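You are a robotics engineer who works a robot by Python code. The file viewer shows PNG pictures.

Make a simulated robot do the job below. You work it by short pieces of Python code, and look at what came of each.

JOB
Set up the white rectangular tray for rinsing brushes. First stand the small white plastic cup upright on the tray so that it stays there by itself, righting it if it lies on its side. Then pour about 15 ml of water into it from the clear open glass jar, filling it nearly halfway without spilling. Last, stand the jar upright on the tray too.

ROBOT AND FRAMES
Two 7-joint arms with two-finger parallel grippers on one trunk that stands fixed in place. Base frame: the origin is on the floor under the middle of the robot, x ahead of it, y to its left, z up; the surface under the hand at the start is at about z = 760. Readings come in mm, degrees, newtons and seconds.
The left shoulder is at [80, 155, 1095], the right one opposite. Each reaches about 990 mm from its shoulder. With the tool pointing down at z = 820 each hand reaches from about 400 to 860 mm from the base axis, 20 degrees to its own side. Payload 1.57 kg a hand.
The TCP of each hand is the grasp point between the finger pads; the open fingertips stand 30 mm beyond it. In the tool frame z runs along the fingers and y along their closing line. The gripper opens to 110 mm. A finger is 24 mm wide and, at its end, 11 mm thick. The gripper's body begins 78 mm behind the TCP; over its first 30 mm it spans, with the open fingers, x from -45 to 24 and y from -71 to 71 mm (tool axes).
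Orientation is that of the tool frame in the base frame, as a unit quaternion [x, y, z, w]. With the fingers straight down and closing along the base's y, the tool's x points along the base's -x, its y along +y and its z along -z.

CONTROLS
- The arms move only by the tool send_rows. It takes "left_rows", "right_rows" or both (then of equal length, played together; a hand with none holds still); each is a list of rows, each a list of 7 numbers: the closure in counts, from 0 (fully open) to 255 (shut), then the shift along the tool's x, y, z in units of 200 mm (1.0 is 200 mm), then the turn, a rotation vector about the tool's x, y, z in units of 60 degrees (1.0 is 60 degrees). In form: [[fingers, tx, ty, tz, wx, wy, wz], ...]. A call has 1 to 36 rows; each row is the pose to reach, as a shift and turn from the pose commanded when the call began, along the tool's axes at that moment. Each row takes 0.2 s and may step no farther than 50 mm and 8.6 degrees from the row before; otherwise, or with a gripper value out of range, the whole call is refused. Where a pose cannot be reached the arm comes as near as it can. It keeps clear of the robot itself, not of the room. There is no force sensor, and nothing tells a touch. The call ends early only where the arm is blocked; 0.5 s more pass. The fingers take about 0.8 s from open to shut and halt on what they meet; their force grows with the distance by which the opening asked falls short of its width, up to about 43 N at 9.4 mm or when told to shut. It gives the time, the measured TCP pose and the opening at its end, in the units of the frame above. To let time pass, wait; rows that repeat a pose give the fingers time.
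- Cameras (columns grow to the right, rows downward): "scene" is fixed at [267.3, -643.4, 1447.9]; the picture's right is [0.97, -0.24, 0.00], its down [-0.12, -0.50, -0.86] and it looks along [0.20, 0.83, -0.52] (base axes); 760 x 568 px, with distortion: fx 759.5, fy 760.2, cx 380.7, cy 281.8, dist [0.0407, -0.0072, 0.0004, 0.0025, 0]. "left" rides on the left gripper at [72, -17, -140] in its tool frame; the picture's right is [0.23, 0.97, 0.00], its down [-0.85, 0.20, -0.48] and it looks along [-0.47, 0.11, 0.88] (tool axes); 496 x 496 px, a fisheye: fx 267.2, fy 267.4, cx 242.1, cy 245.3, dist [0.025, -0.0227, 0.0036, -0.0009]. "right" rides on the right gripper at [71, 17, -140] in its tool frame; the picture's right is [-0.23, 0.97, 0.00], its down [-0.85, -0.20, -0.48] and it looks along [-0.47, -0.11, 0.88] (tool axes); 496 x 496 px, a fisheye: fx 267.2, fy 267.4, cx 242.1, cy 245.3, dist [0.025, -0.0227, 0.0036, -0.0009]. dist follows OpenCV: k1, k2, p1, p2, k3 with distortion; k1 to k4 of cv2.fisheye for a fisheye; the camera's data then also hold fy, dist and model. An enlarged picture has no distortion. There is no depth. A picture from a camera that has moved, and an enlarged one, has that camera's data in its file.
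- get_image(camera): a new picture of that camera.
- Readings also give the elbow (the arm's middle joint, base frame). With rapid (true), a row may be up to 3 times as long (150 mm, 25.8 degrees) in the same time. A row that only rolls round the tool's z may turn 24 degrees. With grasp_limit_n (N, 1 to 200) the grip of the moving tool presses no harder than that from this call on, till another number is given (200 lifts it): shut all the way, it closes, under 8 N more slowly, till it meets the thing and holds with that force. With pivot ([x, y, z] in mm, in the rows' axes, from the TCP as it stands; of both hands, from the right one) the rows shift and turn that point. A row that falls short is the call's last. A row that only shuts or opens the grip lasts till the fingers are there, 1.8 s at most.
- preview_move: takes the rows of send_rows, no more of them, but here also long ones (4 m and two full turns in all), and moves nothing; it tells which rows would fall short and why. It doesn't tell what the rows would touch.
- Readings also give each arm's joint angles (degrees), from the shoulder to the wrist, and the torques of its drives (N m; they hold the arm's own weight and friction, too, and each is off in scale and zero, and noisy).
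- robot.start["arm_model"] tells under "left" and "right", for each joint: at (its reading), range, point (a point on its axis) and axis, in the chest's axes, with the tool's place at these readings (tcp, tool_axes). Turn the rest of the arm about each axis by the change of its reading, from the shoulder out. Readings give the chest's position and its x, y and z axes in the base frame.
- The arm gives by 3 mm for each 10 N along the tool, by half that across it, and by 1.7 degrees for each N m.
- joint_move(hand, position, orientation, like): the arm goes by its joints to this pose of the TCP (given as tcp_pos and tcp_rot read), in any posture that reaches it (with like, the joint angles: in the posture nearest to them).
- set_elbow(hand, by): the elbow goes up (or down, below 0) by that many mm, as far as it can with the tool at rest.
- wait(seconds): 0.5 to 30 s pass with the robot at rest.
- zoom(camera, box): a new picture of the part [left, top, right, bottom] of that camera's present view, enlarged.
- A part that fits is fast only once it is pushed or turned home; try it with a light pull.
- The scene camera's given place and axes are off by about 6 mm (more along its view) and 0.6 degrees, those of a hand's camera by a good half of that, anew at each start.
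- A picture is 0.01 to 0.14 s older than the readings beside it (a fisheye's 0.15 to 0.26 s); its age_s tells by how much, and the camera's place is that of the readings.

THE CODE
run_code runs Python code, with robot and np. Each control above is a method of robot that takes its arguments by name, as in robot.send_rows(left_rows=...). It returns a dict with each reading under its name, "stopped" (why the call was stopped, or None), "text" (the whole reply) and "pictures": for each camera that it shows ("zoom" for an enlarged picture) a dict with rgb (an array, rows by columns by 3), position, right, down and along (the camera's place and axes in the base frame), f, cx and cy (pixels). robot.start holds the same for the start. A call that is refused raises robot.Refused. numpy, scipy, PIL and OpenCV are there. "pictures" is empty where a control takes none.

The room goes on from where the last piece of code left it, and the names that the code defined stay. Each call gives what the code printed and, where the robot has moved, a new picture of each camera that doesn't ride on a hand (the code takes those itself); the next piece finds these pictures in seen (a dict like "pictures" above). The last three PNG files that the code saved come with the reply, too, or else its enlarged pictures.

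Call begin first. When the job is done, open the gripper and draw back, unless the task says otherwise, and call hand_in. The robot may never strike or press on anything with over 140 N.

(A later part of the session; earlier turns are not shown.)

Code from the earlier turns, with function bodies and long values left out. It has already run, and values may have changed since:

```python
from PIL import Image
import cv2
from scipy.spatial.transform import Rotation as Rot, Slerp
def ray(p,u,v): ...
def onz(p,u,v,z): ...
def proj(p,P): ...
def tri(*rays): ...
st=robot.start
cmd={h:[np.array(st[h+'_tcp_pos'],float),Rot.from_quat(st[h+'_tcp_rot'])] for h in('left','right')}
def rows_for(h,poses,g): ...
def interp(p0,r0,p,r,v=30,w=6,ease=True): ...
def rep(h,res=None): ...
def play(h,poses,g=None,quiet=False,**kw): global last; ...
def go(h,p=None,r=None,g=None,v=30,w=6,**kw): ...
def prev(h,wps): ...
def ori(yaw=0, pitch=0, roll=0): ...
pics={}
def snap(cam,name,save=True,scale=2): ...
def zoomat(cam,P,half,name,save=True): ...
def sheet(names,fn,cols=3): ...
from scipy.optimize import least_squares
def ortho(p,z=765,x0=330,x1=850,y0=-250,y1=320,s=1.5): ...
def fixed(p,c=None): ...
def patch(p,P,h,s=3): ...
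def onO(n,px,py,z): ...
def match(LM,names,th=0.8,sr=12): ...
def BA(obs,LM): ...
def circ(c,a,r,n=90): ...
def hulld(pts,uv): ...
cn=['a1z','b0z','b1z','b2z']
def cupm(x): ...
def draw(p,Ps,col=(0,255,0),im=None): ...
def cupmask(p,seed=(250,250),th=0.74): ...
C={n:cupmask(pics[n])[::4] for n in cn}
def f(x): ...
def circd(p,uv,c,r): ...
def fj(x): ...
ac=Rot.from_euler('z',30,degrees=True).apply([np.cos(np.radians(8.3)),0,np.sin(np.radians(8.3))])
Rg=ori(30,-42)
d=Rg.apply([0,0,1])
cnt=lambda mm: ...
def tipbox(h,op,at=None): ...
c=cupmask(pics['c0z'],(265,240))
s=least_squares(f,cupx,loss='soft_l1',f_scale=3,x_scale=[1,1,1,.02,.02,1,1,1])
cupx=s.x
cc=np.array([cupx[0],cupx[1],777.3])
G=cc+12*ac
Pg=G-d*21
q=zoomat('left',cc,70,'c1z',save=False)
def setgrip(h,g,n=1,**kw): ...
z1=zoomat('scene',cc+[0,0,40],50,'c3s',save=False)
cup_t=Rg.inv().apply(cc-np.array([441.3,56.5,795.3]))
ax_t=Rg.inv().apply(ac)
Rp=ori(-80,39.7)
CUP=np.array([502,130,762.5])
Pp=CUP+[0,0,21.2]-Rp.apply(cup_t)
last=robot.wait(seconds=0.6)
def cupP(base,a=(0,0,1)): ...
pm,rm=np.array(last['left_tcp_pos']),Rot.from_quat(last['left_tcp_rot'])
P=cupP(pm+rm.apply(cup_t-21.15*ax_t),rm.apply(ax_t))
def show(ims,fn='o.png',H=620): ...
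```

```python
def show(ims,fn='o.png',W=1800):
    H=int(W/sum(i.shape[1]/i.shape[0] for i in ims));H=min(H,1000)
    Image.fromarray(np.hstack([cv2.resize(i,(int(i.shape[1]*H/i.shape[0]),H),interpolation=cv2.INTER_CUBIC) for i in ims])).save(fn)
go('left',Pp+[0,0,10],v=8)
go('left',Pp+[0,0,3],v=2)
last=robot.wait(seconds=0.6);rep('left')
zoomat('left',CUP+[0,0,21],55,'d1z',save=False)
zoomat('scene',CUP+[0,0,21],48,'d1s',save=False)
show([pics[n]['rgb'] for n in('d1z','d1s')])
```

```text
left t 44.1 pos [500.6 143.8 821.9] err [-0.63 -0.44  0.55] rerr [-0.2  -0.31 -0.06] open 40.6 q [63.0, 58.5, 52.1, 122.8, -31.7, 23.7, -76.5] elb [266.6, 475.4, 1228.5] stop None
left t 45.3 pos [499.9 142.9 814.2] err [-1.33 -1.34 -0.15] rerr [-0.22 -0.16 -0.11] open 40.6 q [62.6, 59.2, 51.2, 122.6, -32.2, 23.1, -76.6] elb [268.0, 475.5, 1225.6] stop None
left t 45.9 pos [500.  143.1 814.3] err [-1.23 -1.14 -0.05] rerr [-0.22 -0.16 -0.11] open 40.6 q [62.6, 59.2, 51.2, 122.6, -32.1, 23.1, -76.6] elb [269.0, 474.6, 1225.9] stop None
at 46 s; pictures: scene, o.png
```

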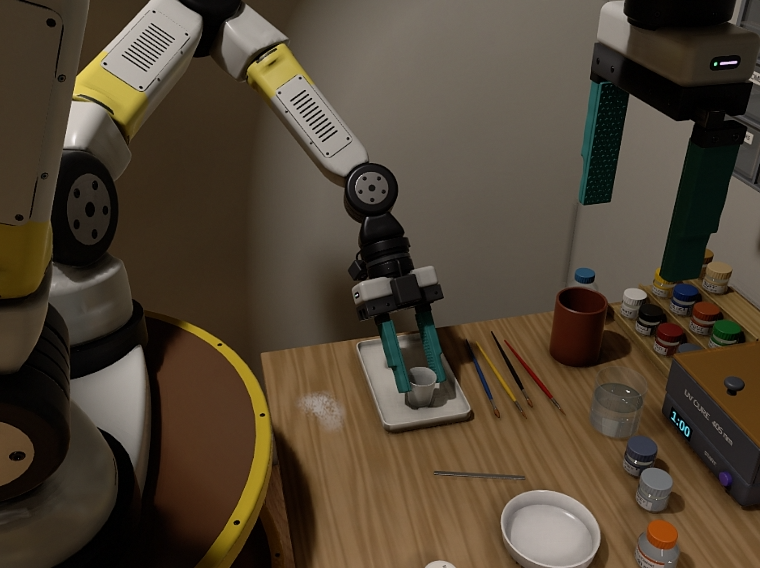

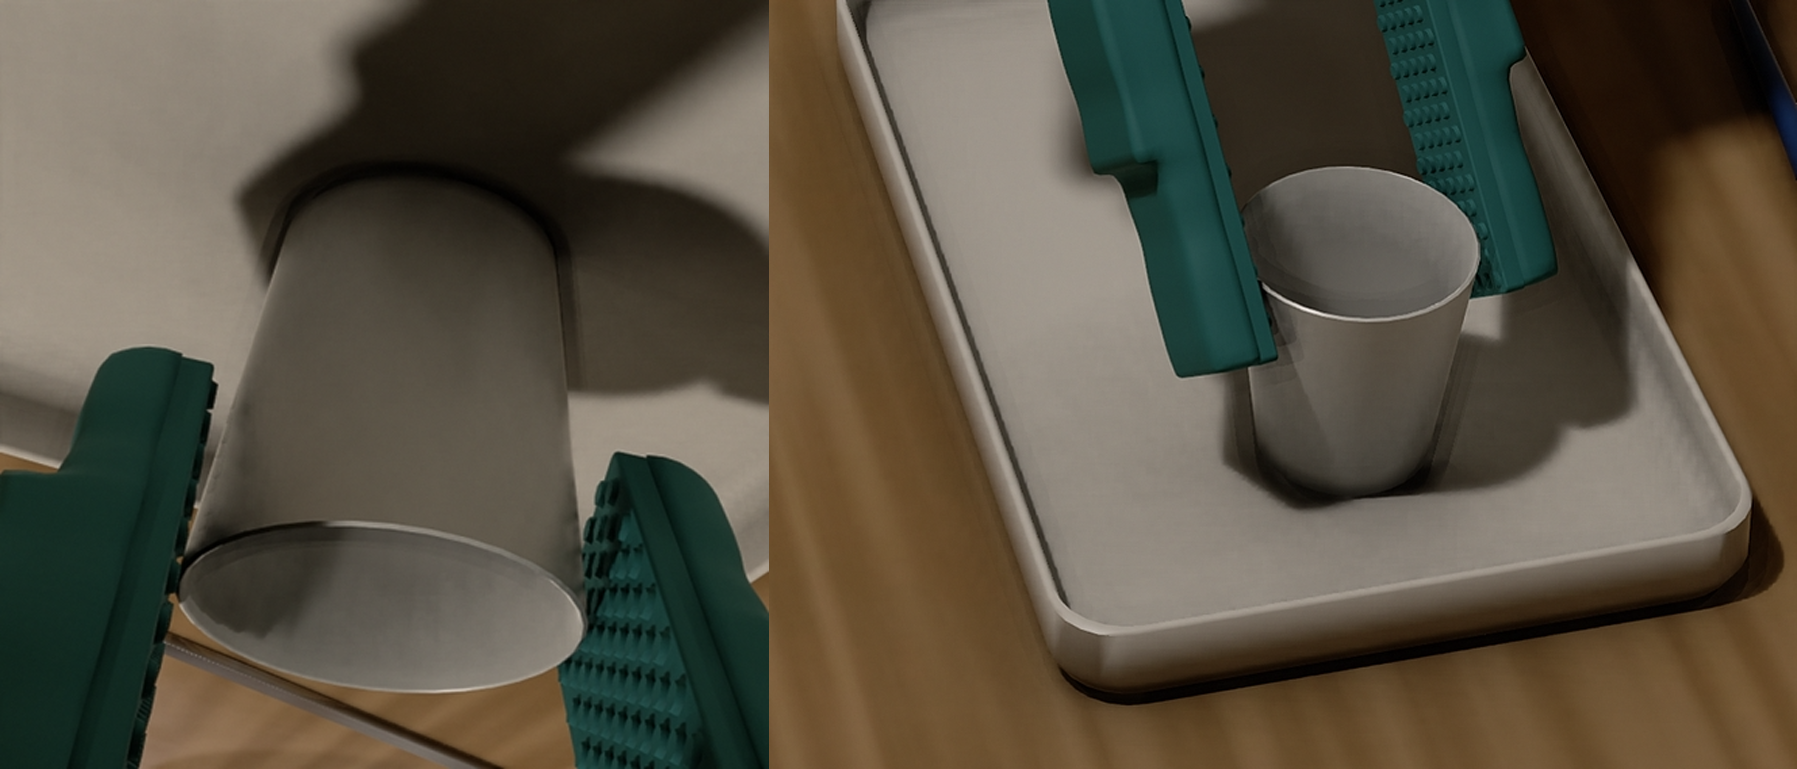

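```python
def zbox(cam,box,name):
    q=robot.zoom(camera=cam,box=box)['pictures']['zoom'];q['cam']=cam;pics[name]=q;return q
hb=[190,165,300,275];sb=[385,355,465,415]
zbox('left',hb,'e0');zbox('scene',sb,'e0s')
go('left',Pp+[0,0,0.5],v=1)
last=robot.wait(seconds=0.6);rep('left')
zbox('left',hb,'e1');zbox('scene',sb,'e1s')
show([pics[n]['rgb'] for n in('e0','e1')]);show([pics[n]['rgb'] for n in('e0s','e1s')],'o2.png')
```

```text
left t 46.9 pos [499.2 144.  813.4] err [-2.03 -0.24  1.55] rerr [-0.4  -0.15 -0.04] open 40.7 q [62.6, 59.4, 51.1, 122.5, -32.2, 23.1, -76.8] elb [267.3, 477.0, 1223.0] stop None
left t 47.5 pos [499.2 144.  813.3] err [-2.03 -0.24  1.45] rerr [-0.47 -0.23 -0.01] open 40.6 q [62.7, 59.5, 51.1, 122.5, -32.2, 23.1, -76.8] elb [267.3, 477.0, 1223.0] stop None
at 48 s; pictures: scene, o.png, o2.png
```

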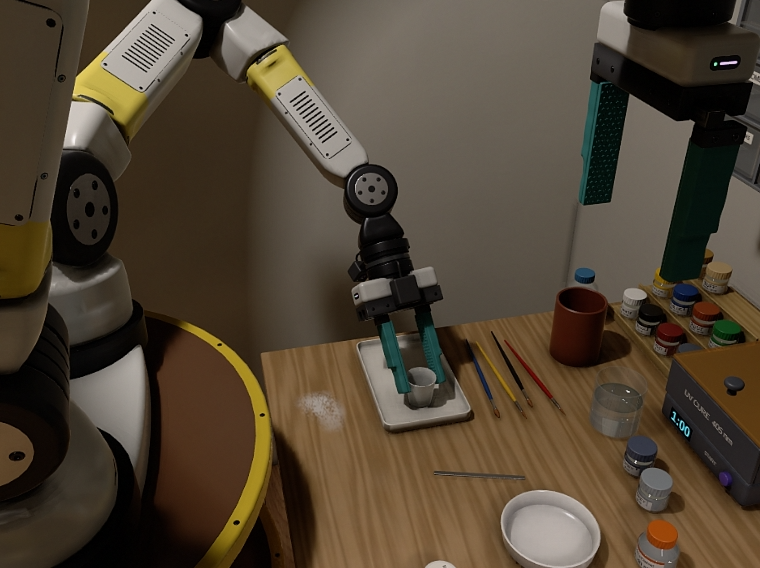

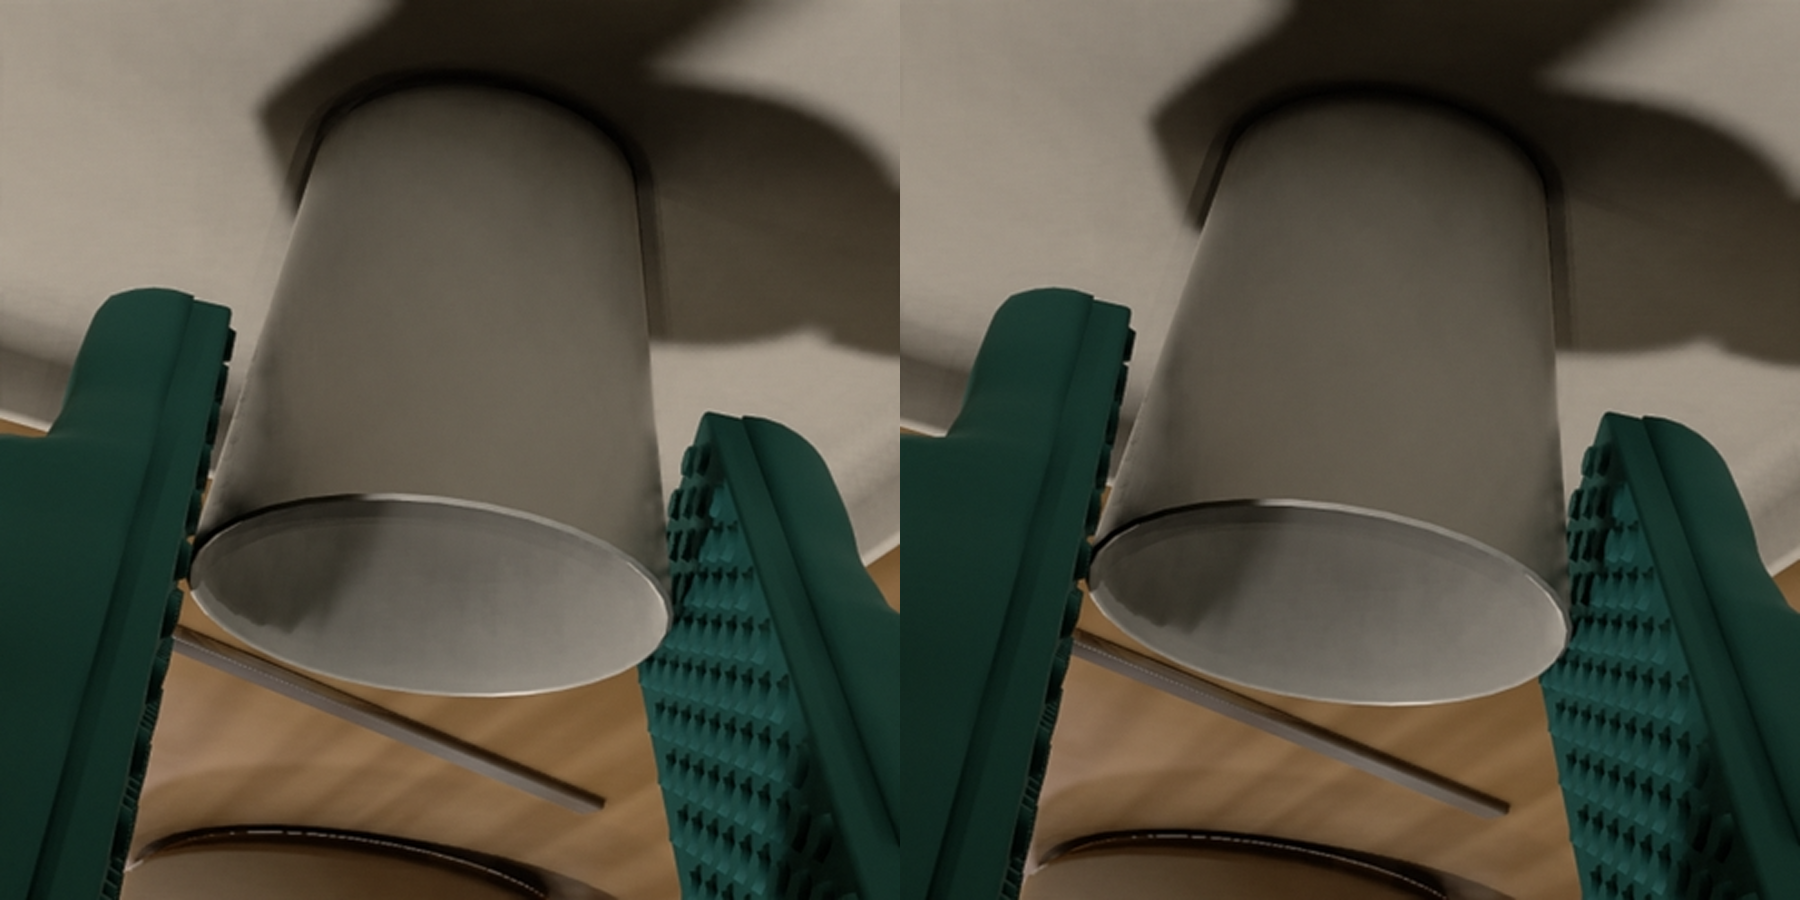

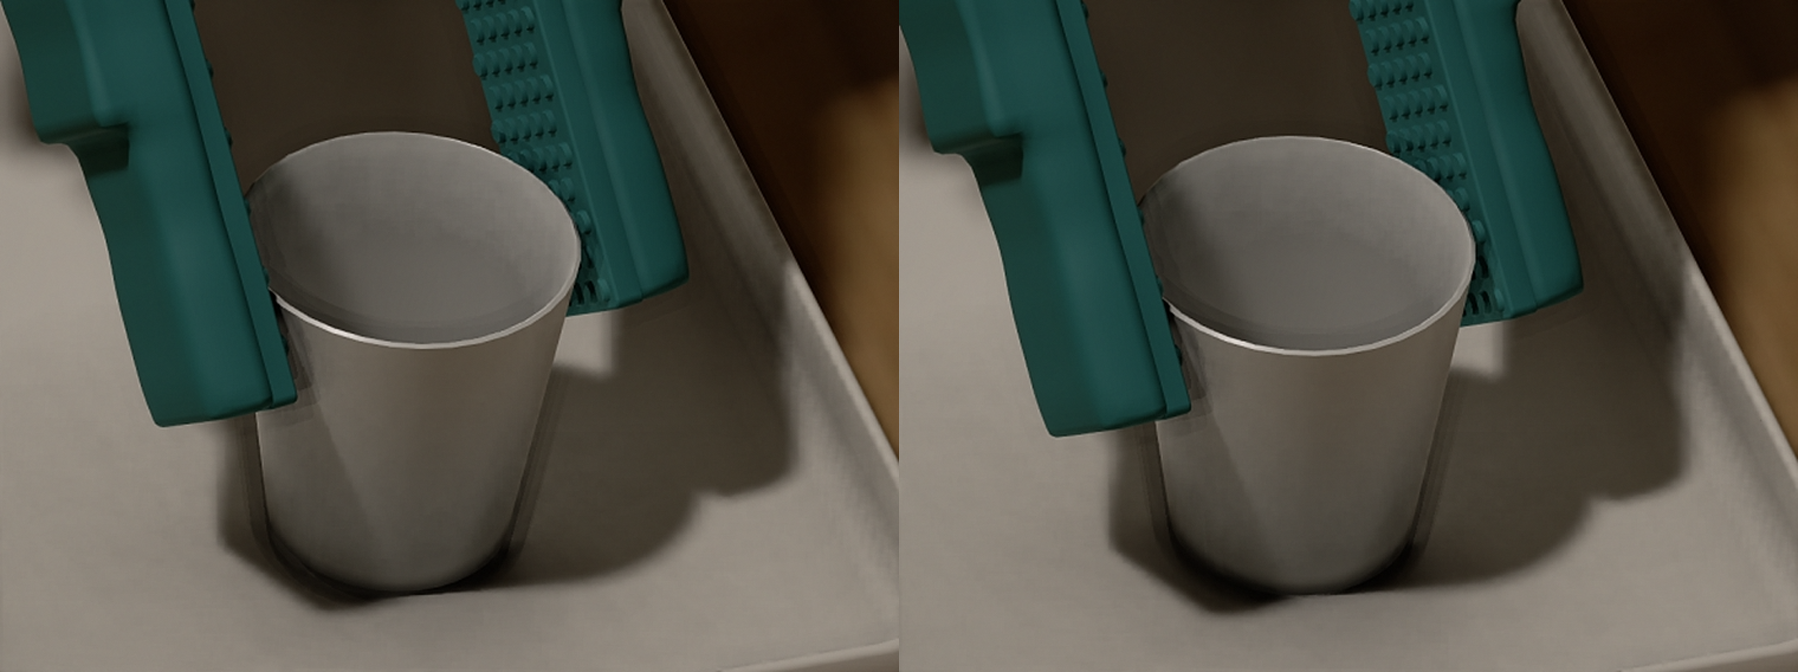

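```python
go('left',Pp+[0,0,1.5],v=1)
setgrip('left',cnt(64));last=robot.wait(seconds=0.6);rep('left')
dp=Rp.apply([0,0,1])
go('left',Pp-dp*25+[0,0,25],v=8)
last=robot.wait(seconds=0.5)
zoomat('left',CUP+[0,0,21],48,'f0z',save=False)
go('left',[520,170,900],ori(-60,20))
last=robot.wait(seconds=0.6)
zoomat('left',CUP+[0,0,21],42,'f1z',save=False)
zbox('scene',sb,'f1s')
show([pics[n]['rgb'] for n in('f0z','f1z','f1s')])
```

```text
left t 48.0 pos [499.7 144.3 813.3] err [-1.53  0.06  0.45] rerr [-0.29 -0.24 -0.09] open 40.6 q [62.7, 59.5, 51.1, 122.4, -32.2, 23.2, -76.8] elb [267.3, 477.0, 1223.0] stop None
left t 48.8 pos [499.7 144.1 812.3] err [-1.53 -0.14 -0.55] rerr [ 0.12 -0.26  0.02] open 63.7 q [62.2, 59.1, 50.7, 122.7, -32.4, 22.7, -76.5] elb [271.0, 476.9, 1226.9] stop None
left t 49.4 pos [499.8 144.2 812.4] err [-1.43 -0.04 -0.45] rerr [ 0.12 -0.26  0.02] open 63.7 q [62.2, 59.0, 50.7, 122.7, -32.4, 22.7, -76.5] elb [270.5, 475.3, 1225.0] stop None
left t 51.3 pos [498.  160.5 856.6] err [-0.46  0.53  1.01] rerr [ 0.12 -0.26  0.02] open 63.7 q [67.1, 55.1, 56.8, 123.5, -29.1, 28.1, -77.3] elb [239.4, 475.9, 1253.3] stop None
left t 54.1 pos [519.  171.2 900.6] err [-1.   1.2  0.6] rerr [ 0.08  0.11 -0.22] open 63.7 q [44.3, 31.4, 39.7, 126.2, -26.7, 22.1, -47.1] elb [262.9, 349.8, 1388.2] stop None
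at 55 s; pictures: scene, o.png
```

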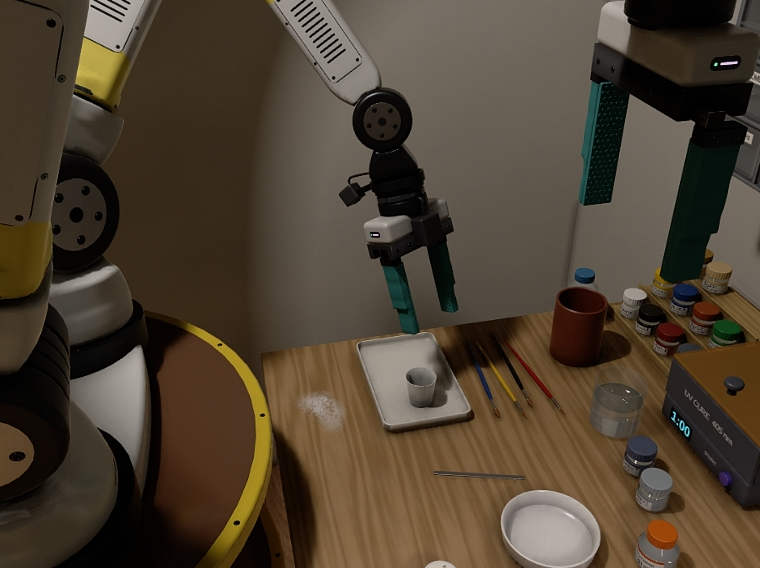

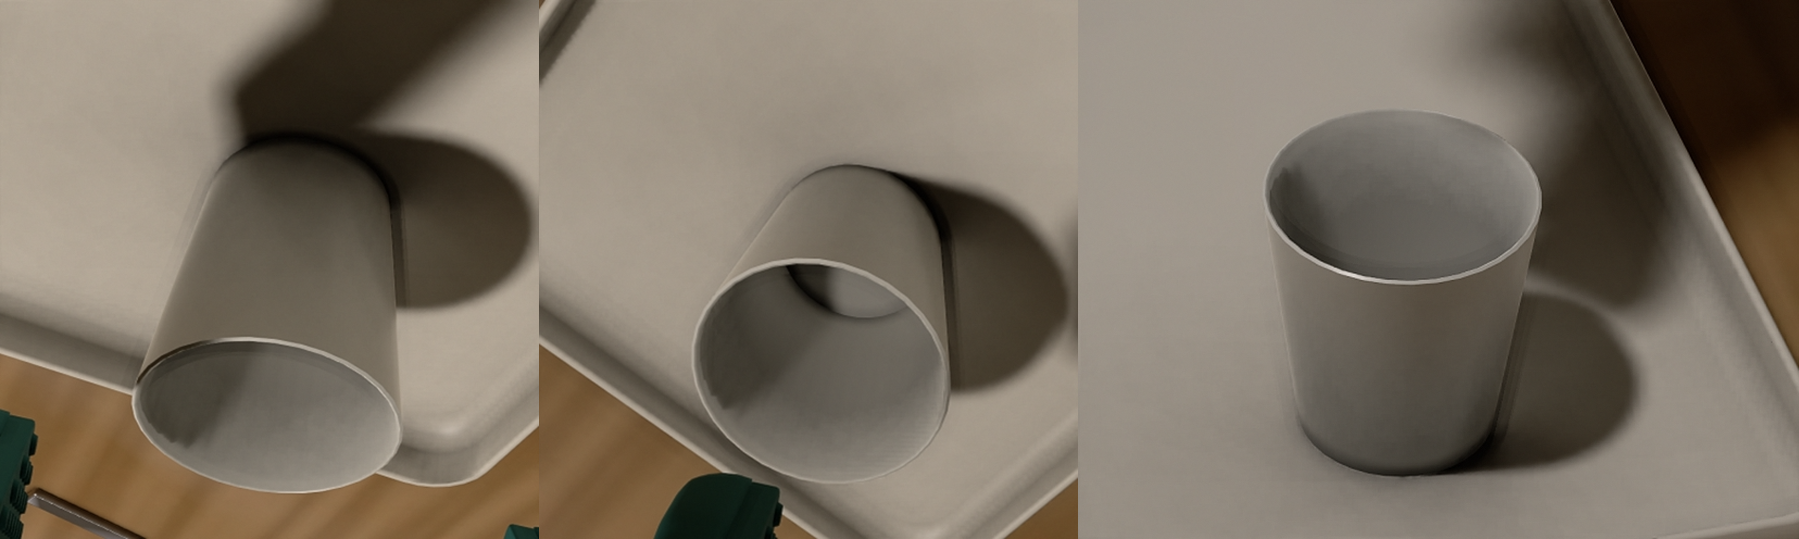

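```python
def un(pts,off,sc): return (np.array(pts,float)-[off,0]+0.5)/sc-0.5
K={'f0z':dict(rim=un([(132,398),(160,360),(250,336),(330,355),(385,398),(402,440),(375,474),(300,493),(220,483),(155,445)],0,539/496)),
'f1z':dict(rim=un([(693,360),(720,292),(810,258),(880,277),(935,330),(950,390),(920,452),(830,484),(750,460),(705,410)],539,539/496),bot=un([(850,164),(810,176),(890,172)],539,539/496)),
'f1s':dict(rim=un([(1265,195),(1300,137),(1395,110),(1480,128),(1530,165),(1542,205),(1510,255),(1410,285),(1330,272),(1278,232)],1078,539/568),bot=un([(1410,476),(1340,463),(1470,460)],1078,539/568))}
def fc(x):
    r=[]
    for i,(n,D) in enumerate(K.items()):
        p=fixed(pics[n]);cx=x[:2]+x[6+2*i:8+2*i]
        r+=circd(p,D['rim'],np.array([*cx,x[2]]),x[3])
        if 'bot' in D:r+=circd(p,D['bot'],np.array([*cx,x[4]]),x[5])
    return np.array(r+list(x[6:]*0.5)+[(x[5]-14.4)*2])
s=least_squares(fc,[502,129,805,20.5,763,14.4]+[0]*6);print(s.x,np.std(s.fun));cupfit=s.x
JC=np.array([738.9,30.8,760.5])
Rj=ori(3,45);dj=Rj.apply([0,0,1]);Pj=JC+[0,0,42.5]-dj*8
Rq=ori(-90,45)
prev('left',[([620,80,930],ori(-20,25)),(Pj-dj*70,Rj),(Pj,Rj),(Pj+[0,0,80],Rj),([600,170,890],ori(-45,45)),([502,215,880],Rq),([502,180,840],ori(-90,-5)),([502,215,880],Rq),([502,220,812],Rq)])
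go('left',[620,80,930],ori(-20,25),g=cnt(82))
go('left',Pj-dj*70,Rj)
last=robot.wait(seconds=0.6);rep('left')
q=zoomat('left',JC+[0,0,35],85,'g0z',save=False)
def jarP(base,a=(0,0,1),wl=None):
    a=np.array(a,float);P=[circ(base,a,31.6,70),circ(base+a*70,a,32,70)]
    if wl:P.append(circ(base+a*wl,a,29.8,70))
    return np.vstack(P)
im=draw(q,jarP(JC,wl=43.8));im=draw(q,tipbox('left',82,(Pj,Rj)),(255,255,0),im)
show([snap('left','g0',save=False)['rgb'],im])
```

```text
[503.52 128.59 806.57  20.83 764.39  14.49   0.94  -0.67   0.37   1.8
  -1.31  -1.13] 0.3858812977169021
every row is in reach
left t 57.0 pos [619.1  79.7 930.6] err [-0.9 -0.3  0.6] rerr [-0.08 -0.09  0.04] open 81.8 q [-5.5, 28.9, 1.0, 118.9, -19.5, 9.2, 3.1] elb [303.1, 181.8, 1418.0] stop None
left t 58.9 pos [683.5  27.4 857.6] err [-0.32 -0.51 -0.55] rerr [ 0.06 -0.28 -0.13] open 81.8 q [-43.5, 53.5, -34.0, 117.3, 7.0, -23.2, 22.6] elb [340.3, -24.9, 1332.8] stop None
left t 59.5 pos [683.4  27.6 857.4] err [-0.42 -0.31 -0.75] rerr [ 0.06 -0.28 -0.13] open 81.8 q [-43.4, 53.5, -34.0, 117.3, 7.0, -23.2, 22.6] elb [340.3, -24.9, 1332.8] stop None
at 59 s; pictures: scene, o.png
```

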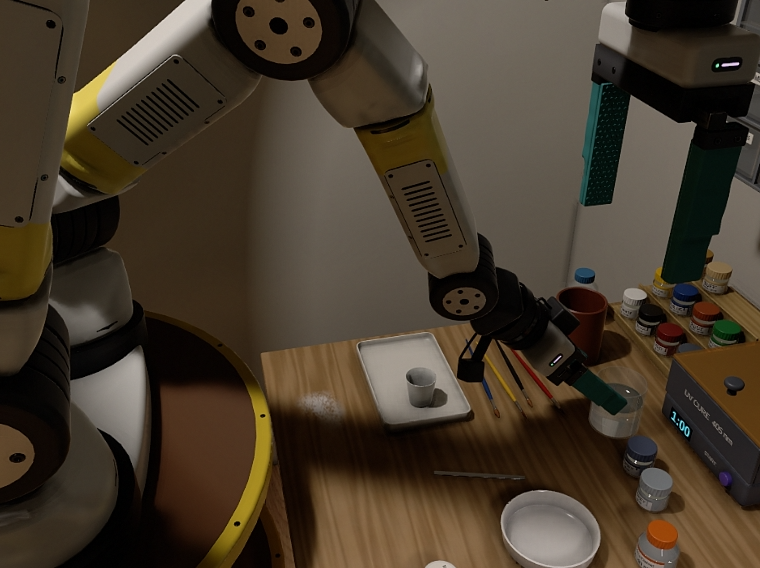

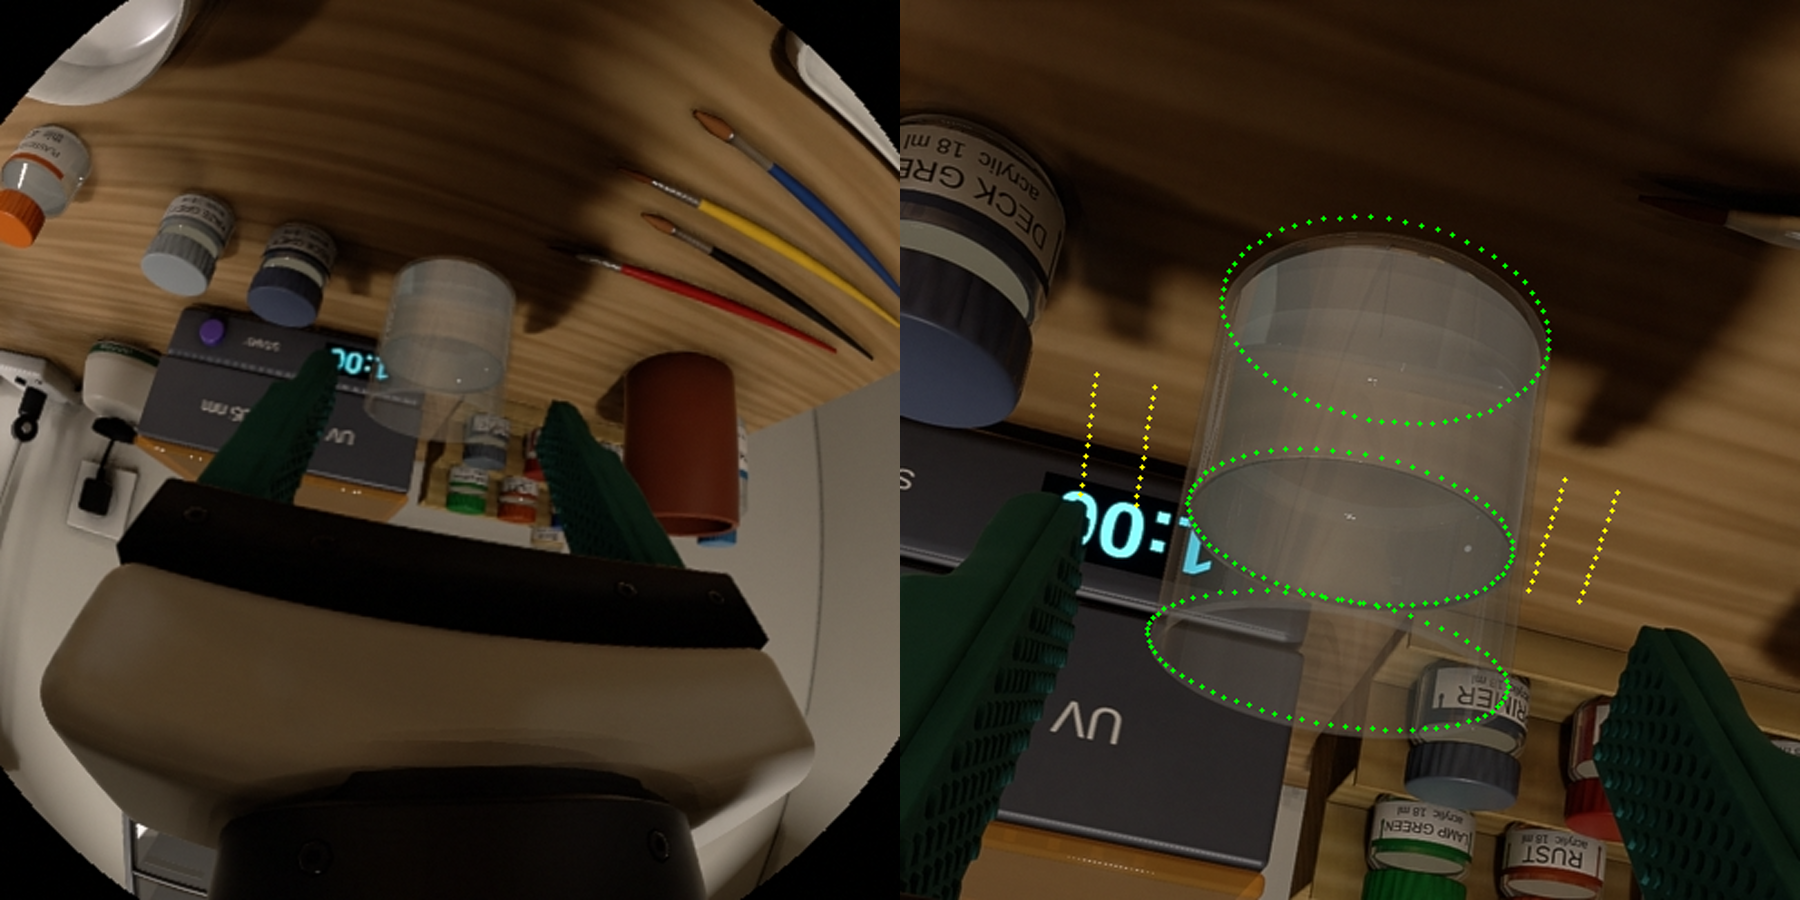

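```python
Pj=Pj+[0,1,0.5]
go('left',Pj-dj*25,Rj,v=10)
last=robot.wait(seconds=0.5)
zoomat('left',JC+[0,0,35],100,'g1z',save=False)
go('left',Pj,Rj,v=6)
last=robot.wait(seconds=0.5);rep('left')
zoomat('left',JC+[0,0,35],100,'g2z',save=False)
zoomat('scene',JC+[0,0,35],55,'g2s',save=False)
show([pics[n]['rgb'] for n in('g2z','g2s')])
```

```text
left t 61.6 pos [713.1  30.4 827.9] err [-2.5  -0.18  1.07] rerr [ 0.06 -0.28 -0.13] open 81.8 q [-39.1, 58.6, -31.9, 110.5, 6.2, -22.6, 23.0] elb [365.6, -19.1, 1300.6] stop None
left t 63.6 pos [731.9  31.5 808.8] err [-1.35 -0.   -0.36] rerr [ 0.05 -0.18 -0.13] open 81.8 q [-37.0, 61.6, -31.0, 106.3, 6.0, -22.0, 23.1] elb [378.9, -20.6, 1281.9] stop None
left t 64.1 pos [731.8  31.6 808.9] err [-1.45  0.1  -0.26] rerr [ 0.06 -0.28 -0.13] open 81.8 q [-37.0, 61.6, -31.0, 106.4, 6.0, -22.0, 23.1] elb [378.9, -20.6, 1281.9] stop None
at 64 s; pictures: scene, o.png
```

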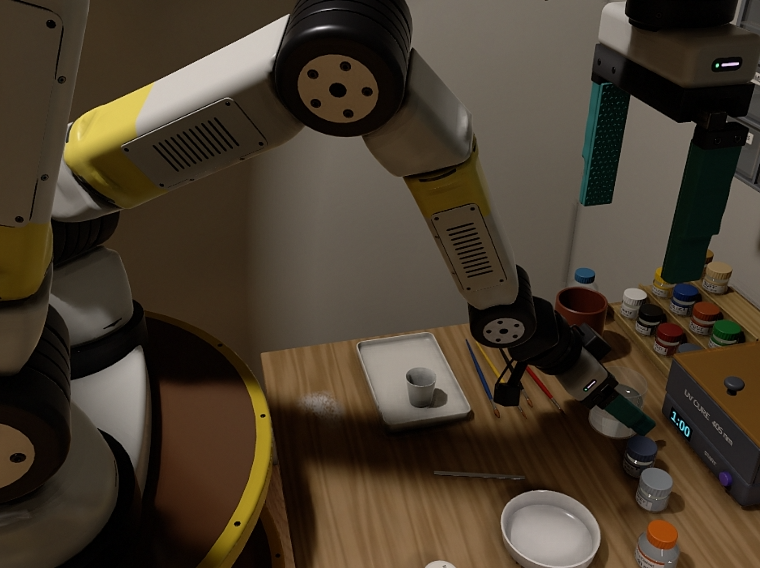

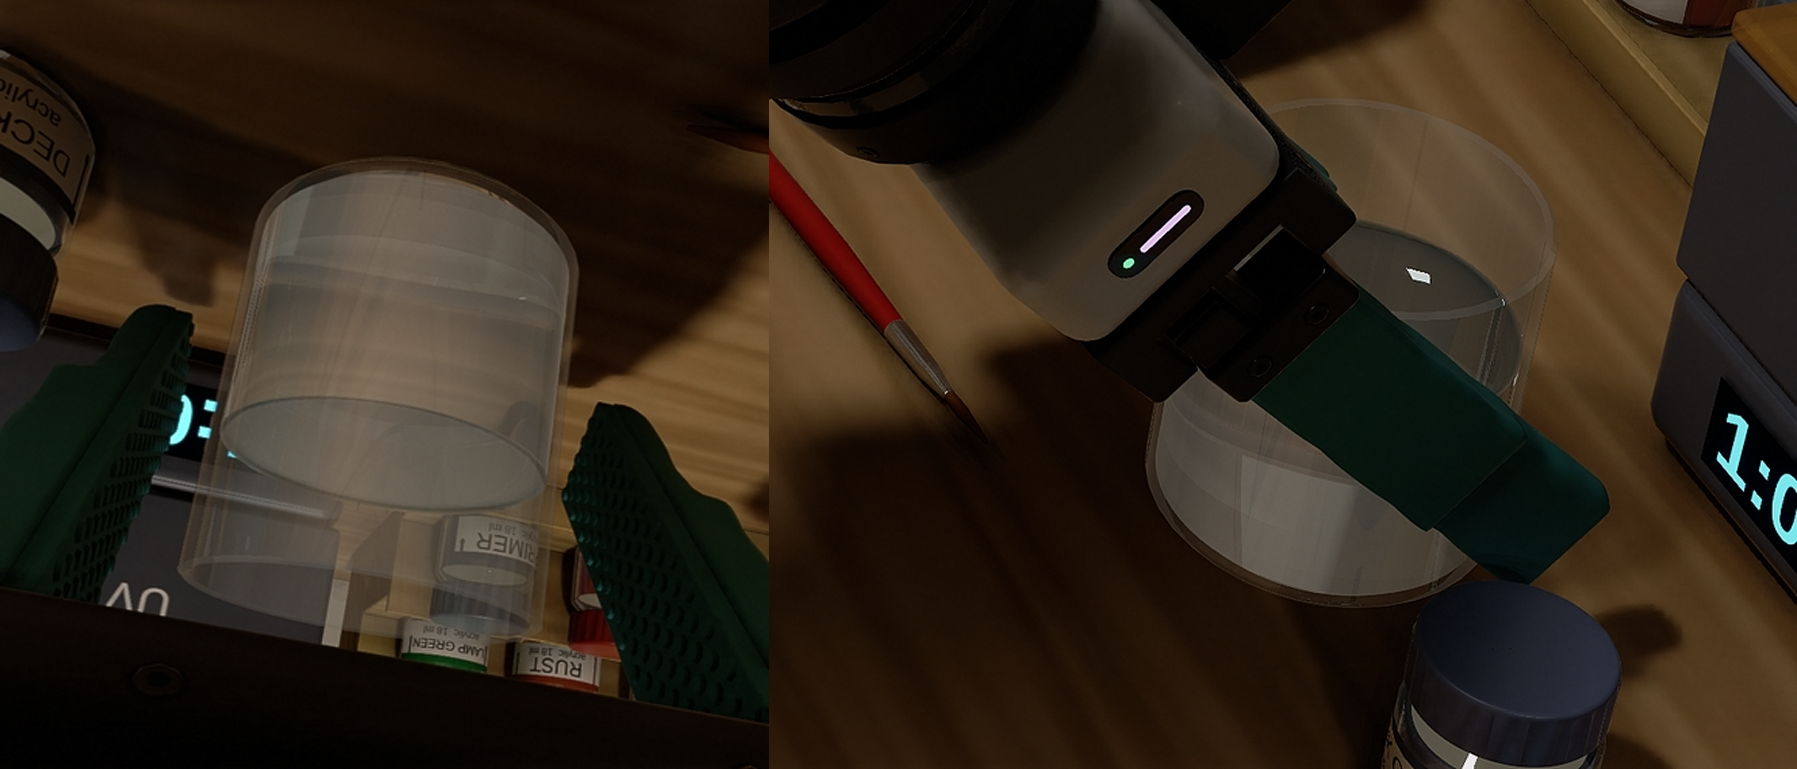

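```python
setgrip('left',cnt(70));
setgrip('left',255,grasp_limit_n=25)
last=robot.wait(seconds=1.0);rep('left')
pg,rg=np.array(last['left_tcp_pos']),Rot.from_quat(last['left_tcp_rot'])
jb=[165,160,325,320]
zbox('left',jb,'h0')
go('left',Pj+[0,0,12],v=3)
go('left',Pj+[-10,0,75],v=10)
last=robot.wait(seconds=1.0);rep('left')
zbox('left',jb,'h1')
show([pics[n]['rgb'] for n in('h0','h1')])
```

```text
left t 67.1 pos [732.8  31.2 809.3] err [-0.45 -0.3   0.14] rerr [ 0.05 -0.03 -0.13] open 73.1 q [-36.7, 61.4, -30.8, 106.3, 5.7, -21.7, 23.1] elb [381.0, -19.6, 1281.7] stop None
left t 68.0 pos [732.9  31.  809.6] err [-0.35 -0.5   0.44] rerr [ 0.15  0.08 -0.08] open 62.4 q [-36.9, 61.5, -30.9, 106.2, 5.8, -21.4, 23.0] elb [380.3, -18.3, 1282.0] stop None
left t 69.0 pos [732.9  31.  809.6] err [-0.35 -0.5   0.44] rerr [0.22 0.08 0.07] open 62.4 q [-36.9, 61.5, -31.0, 106.2, 5.9, -21.4, 23.0] elb [380.3, -18.3, 1282.0] stop None
left t 70.2 pos [731.5  31.5 821.2] err [-1.75 -0.    0.04] rerr [ 0.15  0.19 -0.08] open 62.4 q [-37.3, 60.0, -31.2, 106.6, 5.7, -20.3, 22.7] elb [375.2, -13.3, 1290.1] stop None
left t 72.1 pos [722.4  30.1 885.9] err [-0.85 -1.4   1.74] rerr [ 0.05  0.18 -0.13] open 62.4 q [-40.5, 51.6, -33.6, 110.5, 5.2, -15.7, 20.8] elb [341.1, -3.2, 1343.0] stop None
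left t 73.1 pos [722.5  29.9 885.5] err [-0.75 -1.6   1.34] rerr [ 0.09  0.08 -0.23] open 62.4 q [-40.5, 51.6, -33.6, 110.5, 5.2, -15.7, 20.8] elb [342.0, -5.7, 1341.7] stop None
at 73 s; pictures: scene, o.png
```

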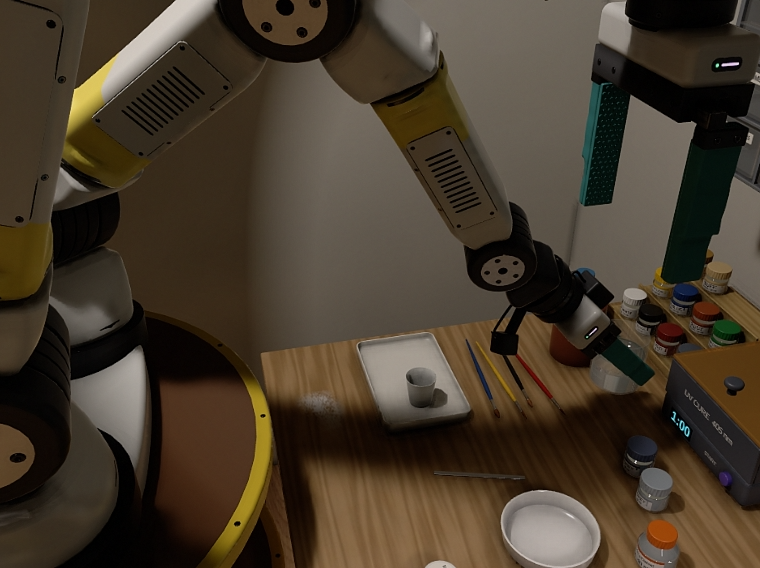

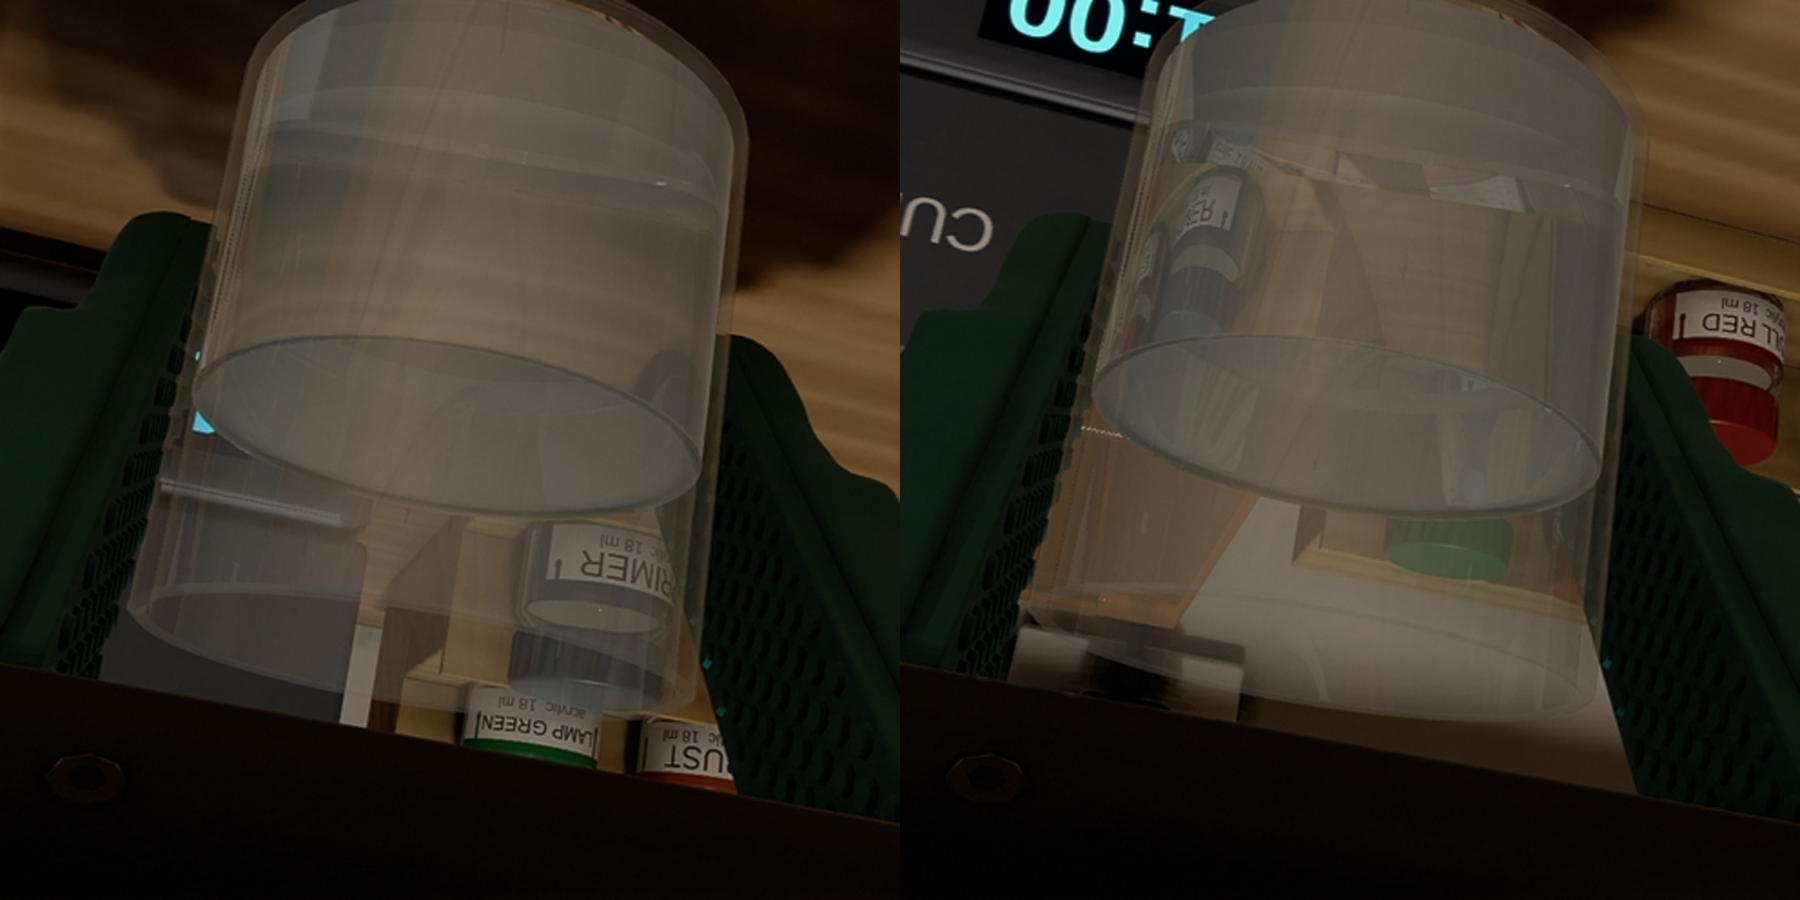

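```python
prev('left',[([660,70,900],ori(-30,45)),([580,170,900],ori(-60,45)),([503,215,890],Rq),([503,180,840],ori(-90,-5)),([503,215,880],Rq),([503,220,812],Rq)])
go('left',[660,70,900],ori(-30,45),v=10,w=3)
go('left',[580,170,900],ori(-60,45),v=10,w=3)
```

```text
every row is in reach
left t 76.1 pos [658.1  69.6 900.7] err [-1.9 -0.4  0.7] rerr [0.21 0.15 0.2 ] open 62.4 q [-10.1, 37.5, -12.9, 122.2, -46.6, -27.5, 19.9] elb [344.7, 165.5, 1384.7] stop None
left t 80.5 pos [577.7 171.9 900.8] err [-2.3  1.9  0.8] rerr [-0.17  0.14  0.01] open 62.4 q [10.8, 35.4, -13.9, 119.5, -104.5, -45.9, 31.6] elb [328.8, 259.7, 1379.7] stop None
at 80 s; pictures: scene
```

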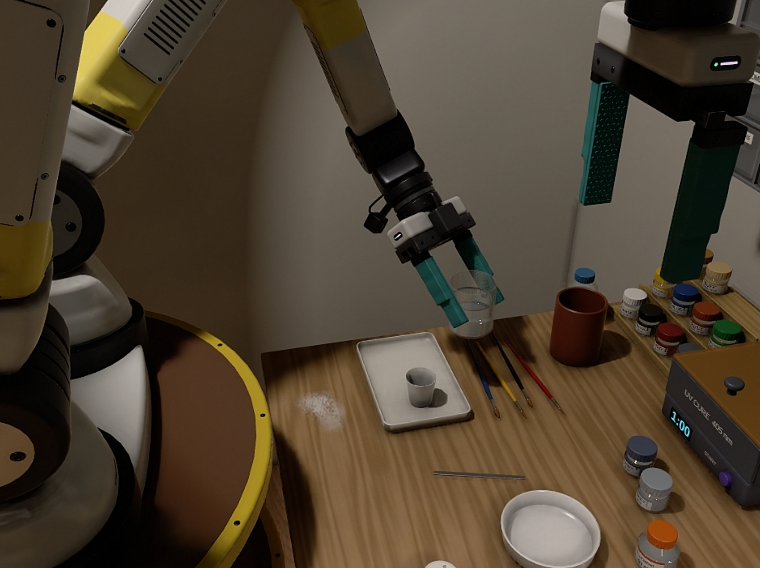

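```python
go('left',[503,215,890],Rq,v=10,w=3)
res=prev('left',[([503,180,840],ori(-90,-5))]);print({k:v for k,v in res.items() if k!='pictures'})
AM=robot.start['arm_model'];CP=np.array(st['chest position']);CA=np.array(st['chest axes']).T
def fk(h,q):
    m=AM[h];R=np.eye(3);t=np.zeros(3);pts=[]
    for i in range(7):
        p=np.array(m['point'][i]);a=np.array(m['axis'][i]);a=a/np.linalg.norm(a)
        pts.append(CP+CA@(R@p+t))
        Ri=Rot.from_rotvec(a*np.radians(q[i]-m['at'][i])).as_matrix()
        t=t+R@(p-Ri@p);R=R@Ri
    return CP+CA@(R@np.array(m['tcp'])+t),Rot.from_matrix(CA@R@np.array(m['tool_axes']).T),pts
def ik(h,p,r,q0,fix=None):
    def f(q):
        a,b,pts=fk(h,q);e=list(a-p)+list(np.degrees((b*r.inv()).as_rotvec())*3)+list((q-q0)*0.005)
        if fix:e.append(q[fix[0]]-fix[1])
        return e
    q=least_squares(f,q0).x;return q,fk(h,q)[2][3]
q0=np.array(last['left_joint angles']);print(fk('left',q0)[0])
for j5 in(-180,-160,-150,-140):print(ik('left',np.array([503,180,840]),ori(-90,-3),q0,(4,j5)))
```

```text
left t 83.4 pos [502.2 215.3 890.3] err [-0.8  0.3  0.3] rerr [-0.15  0.05  0.33] open 62.4 q [15.0, 39.2, -18.4, 112.0, -131.8, -63.2, 23.4] elb [346.3, 280.7, 1359.8] stop None
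every row is in reach
{'stopped': None, 'text': 'every row is in reach', 'every row is in reach': ''}
[498.95 214.49 891.62]
(array([ -14.97,   36.97,  -20.51,  122.94, -180.  ,  -21.52,   88.37]), array([ 339.54,  146.39, 1391.48]))
(array([ -24.1 ,   39.77,  -31.91,  122.94, -160.  ,  -22.75,   70.05]), array([ 340.6 ,  106.31, 1386.69]))
(array([ -28.63,   41.83,  -37.76,  122.94, -150.  ,  -24.44,   61.02]), array([ 341.12,   83.83, 1381.59]))
(array([ -33.32,   44.62,  -44.03,  122.93, -140.  ,  -27.15,   52.16]), array([ 341.66,   57.91, 1373.41]))
at 83 s; pictures: scene
```

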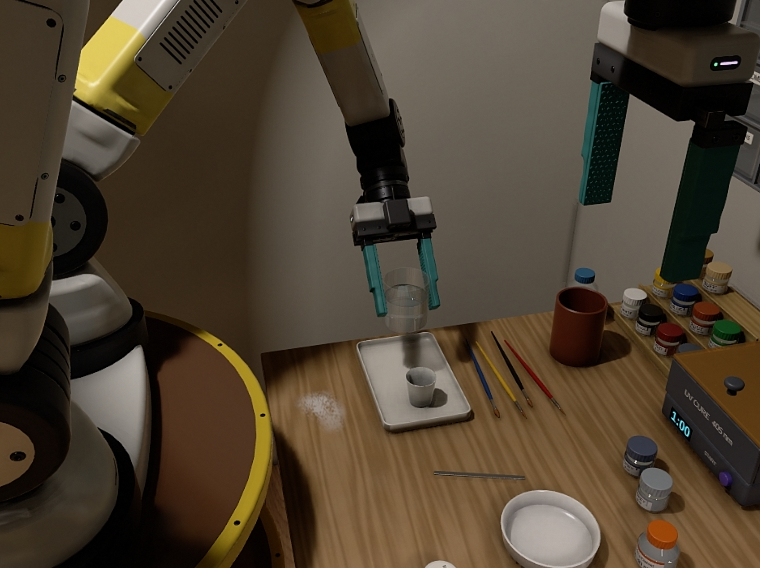

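```python
Rr=ori(-50,-36);Pr=np.array([615,-5,1050])-Rr.apply([71,17,-140]);print(Pr)
prev('right',[([600,-80,1050],ori(-25,-15)),(Pr,Rr)])
go('right',[600,-80,1050],ori(-25,-15),g=200)
go('right',Pr,Rr,v=20)
last=robot.wait(seconds=0.8);rep('right');rep('left')
CR=np.array([503.5,128.6,806.5])
snap('right','r0',save=False)
zoomat('right',CR,42,'r0z',save=False)
show([pics['r0']['rgb'],draw(pics['r0z'],cupP(CR-[0,0,42.3]))])
```

```text
[586.     3.11 895.  ]
every row is in reach
right t 86.2 pos [ 598.5  -80.4 1052.1] err [-1.5 -0.4  2.1] rerr [-0.09  0.07  0.33] open 23.5 q [-10.3, 33.6, -3.9, 83.1, 1.1, 77.1, 32.2] elb [325.6, -162.2, 1401.9] stop None
right t 88.9 pos [585.6   2.4 896.7] err [-0.4  -0.71  1.7 ] rerr [ 0.18 -0.13  0.19] open 23.5 q [-4.7, 50.6, -0.2, 86.0, 22.1, 66.9, 43.0] elb [404.7, -163.1, 1313.6] stop None
right t 89.7 pos [585.7   2.2 897. ] err [-0.3  -0.91  2.  ] rerr [ 0.04 -0.19  0.21] open 23.5 q [-4.7, 50.5, -0.2, 86.0, 22.1, 66.8, 43.0] elb [404.7, -163.1, 1313.6] stop None
left t 89.7 pos [502.3 215.3 890.3] err [-0.7  0.3  0.3] rerr [-0.15  0.05  0.33] open 62.4 q [14.9, 39.1, -18.4, 112.1, -131.8, -63.2, 23.4] elb [344.5, 284.3, 1360.4] stop None
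at 90 s; pictures: scene, o.png
```

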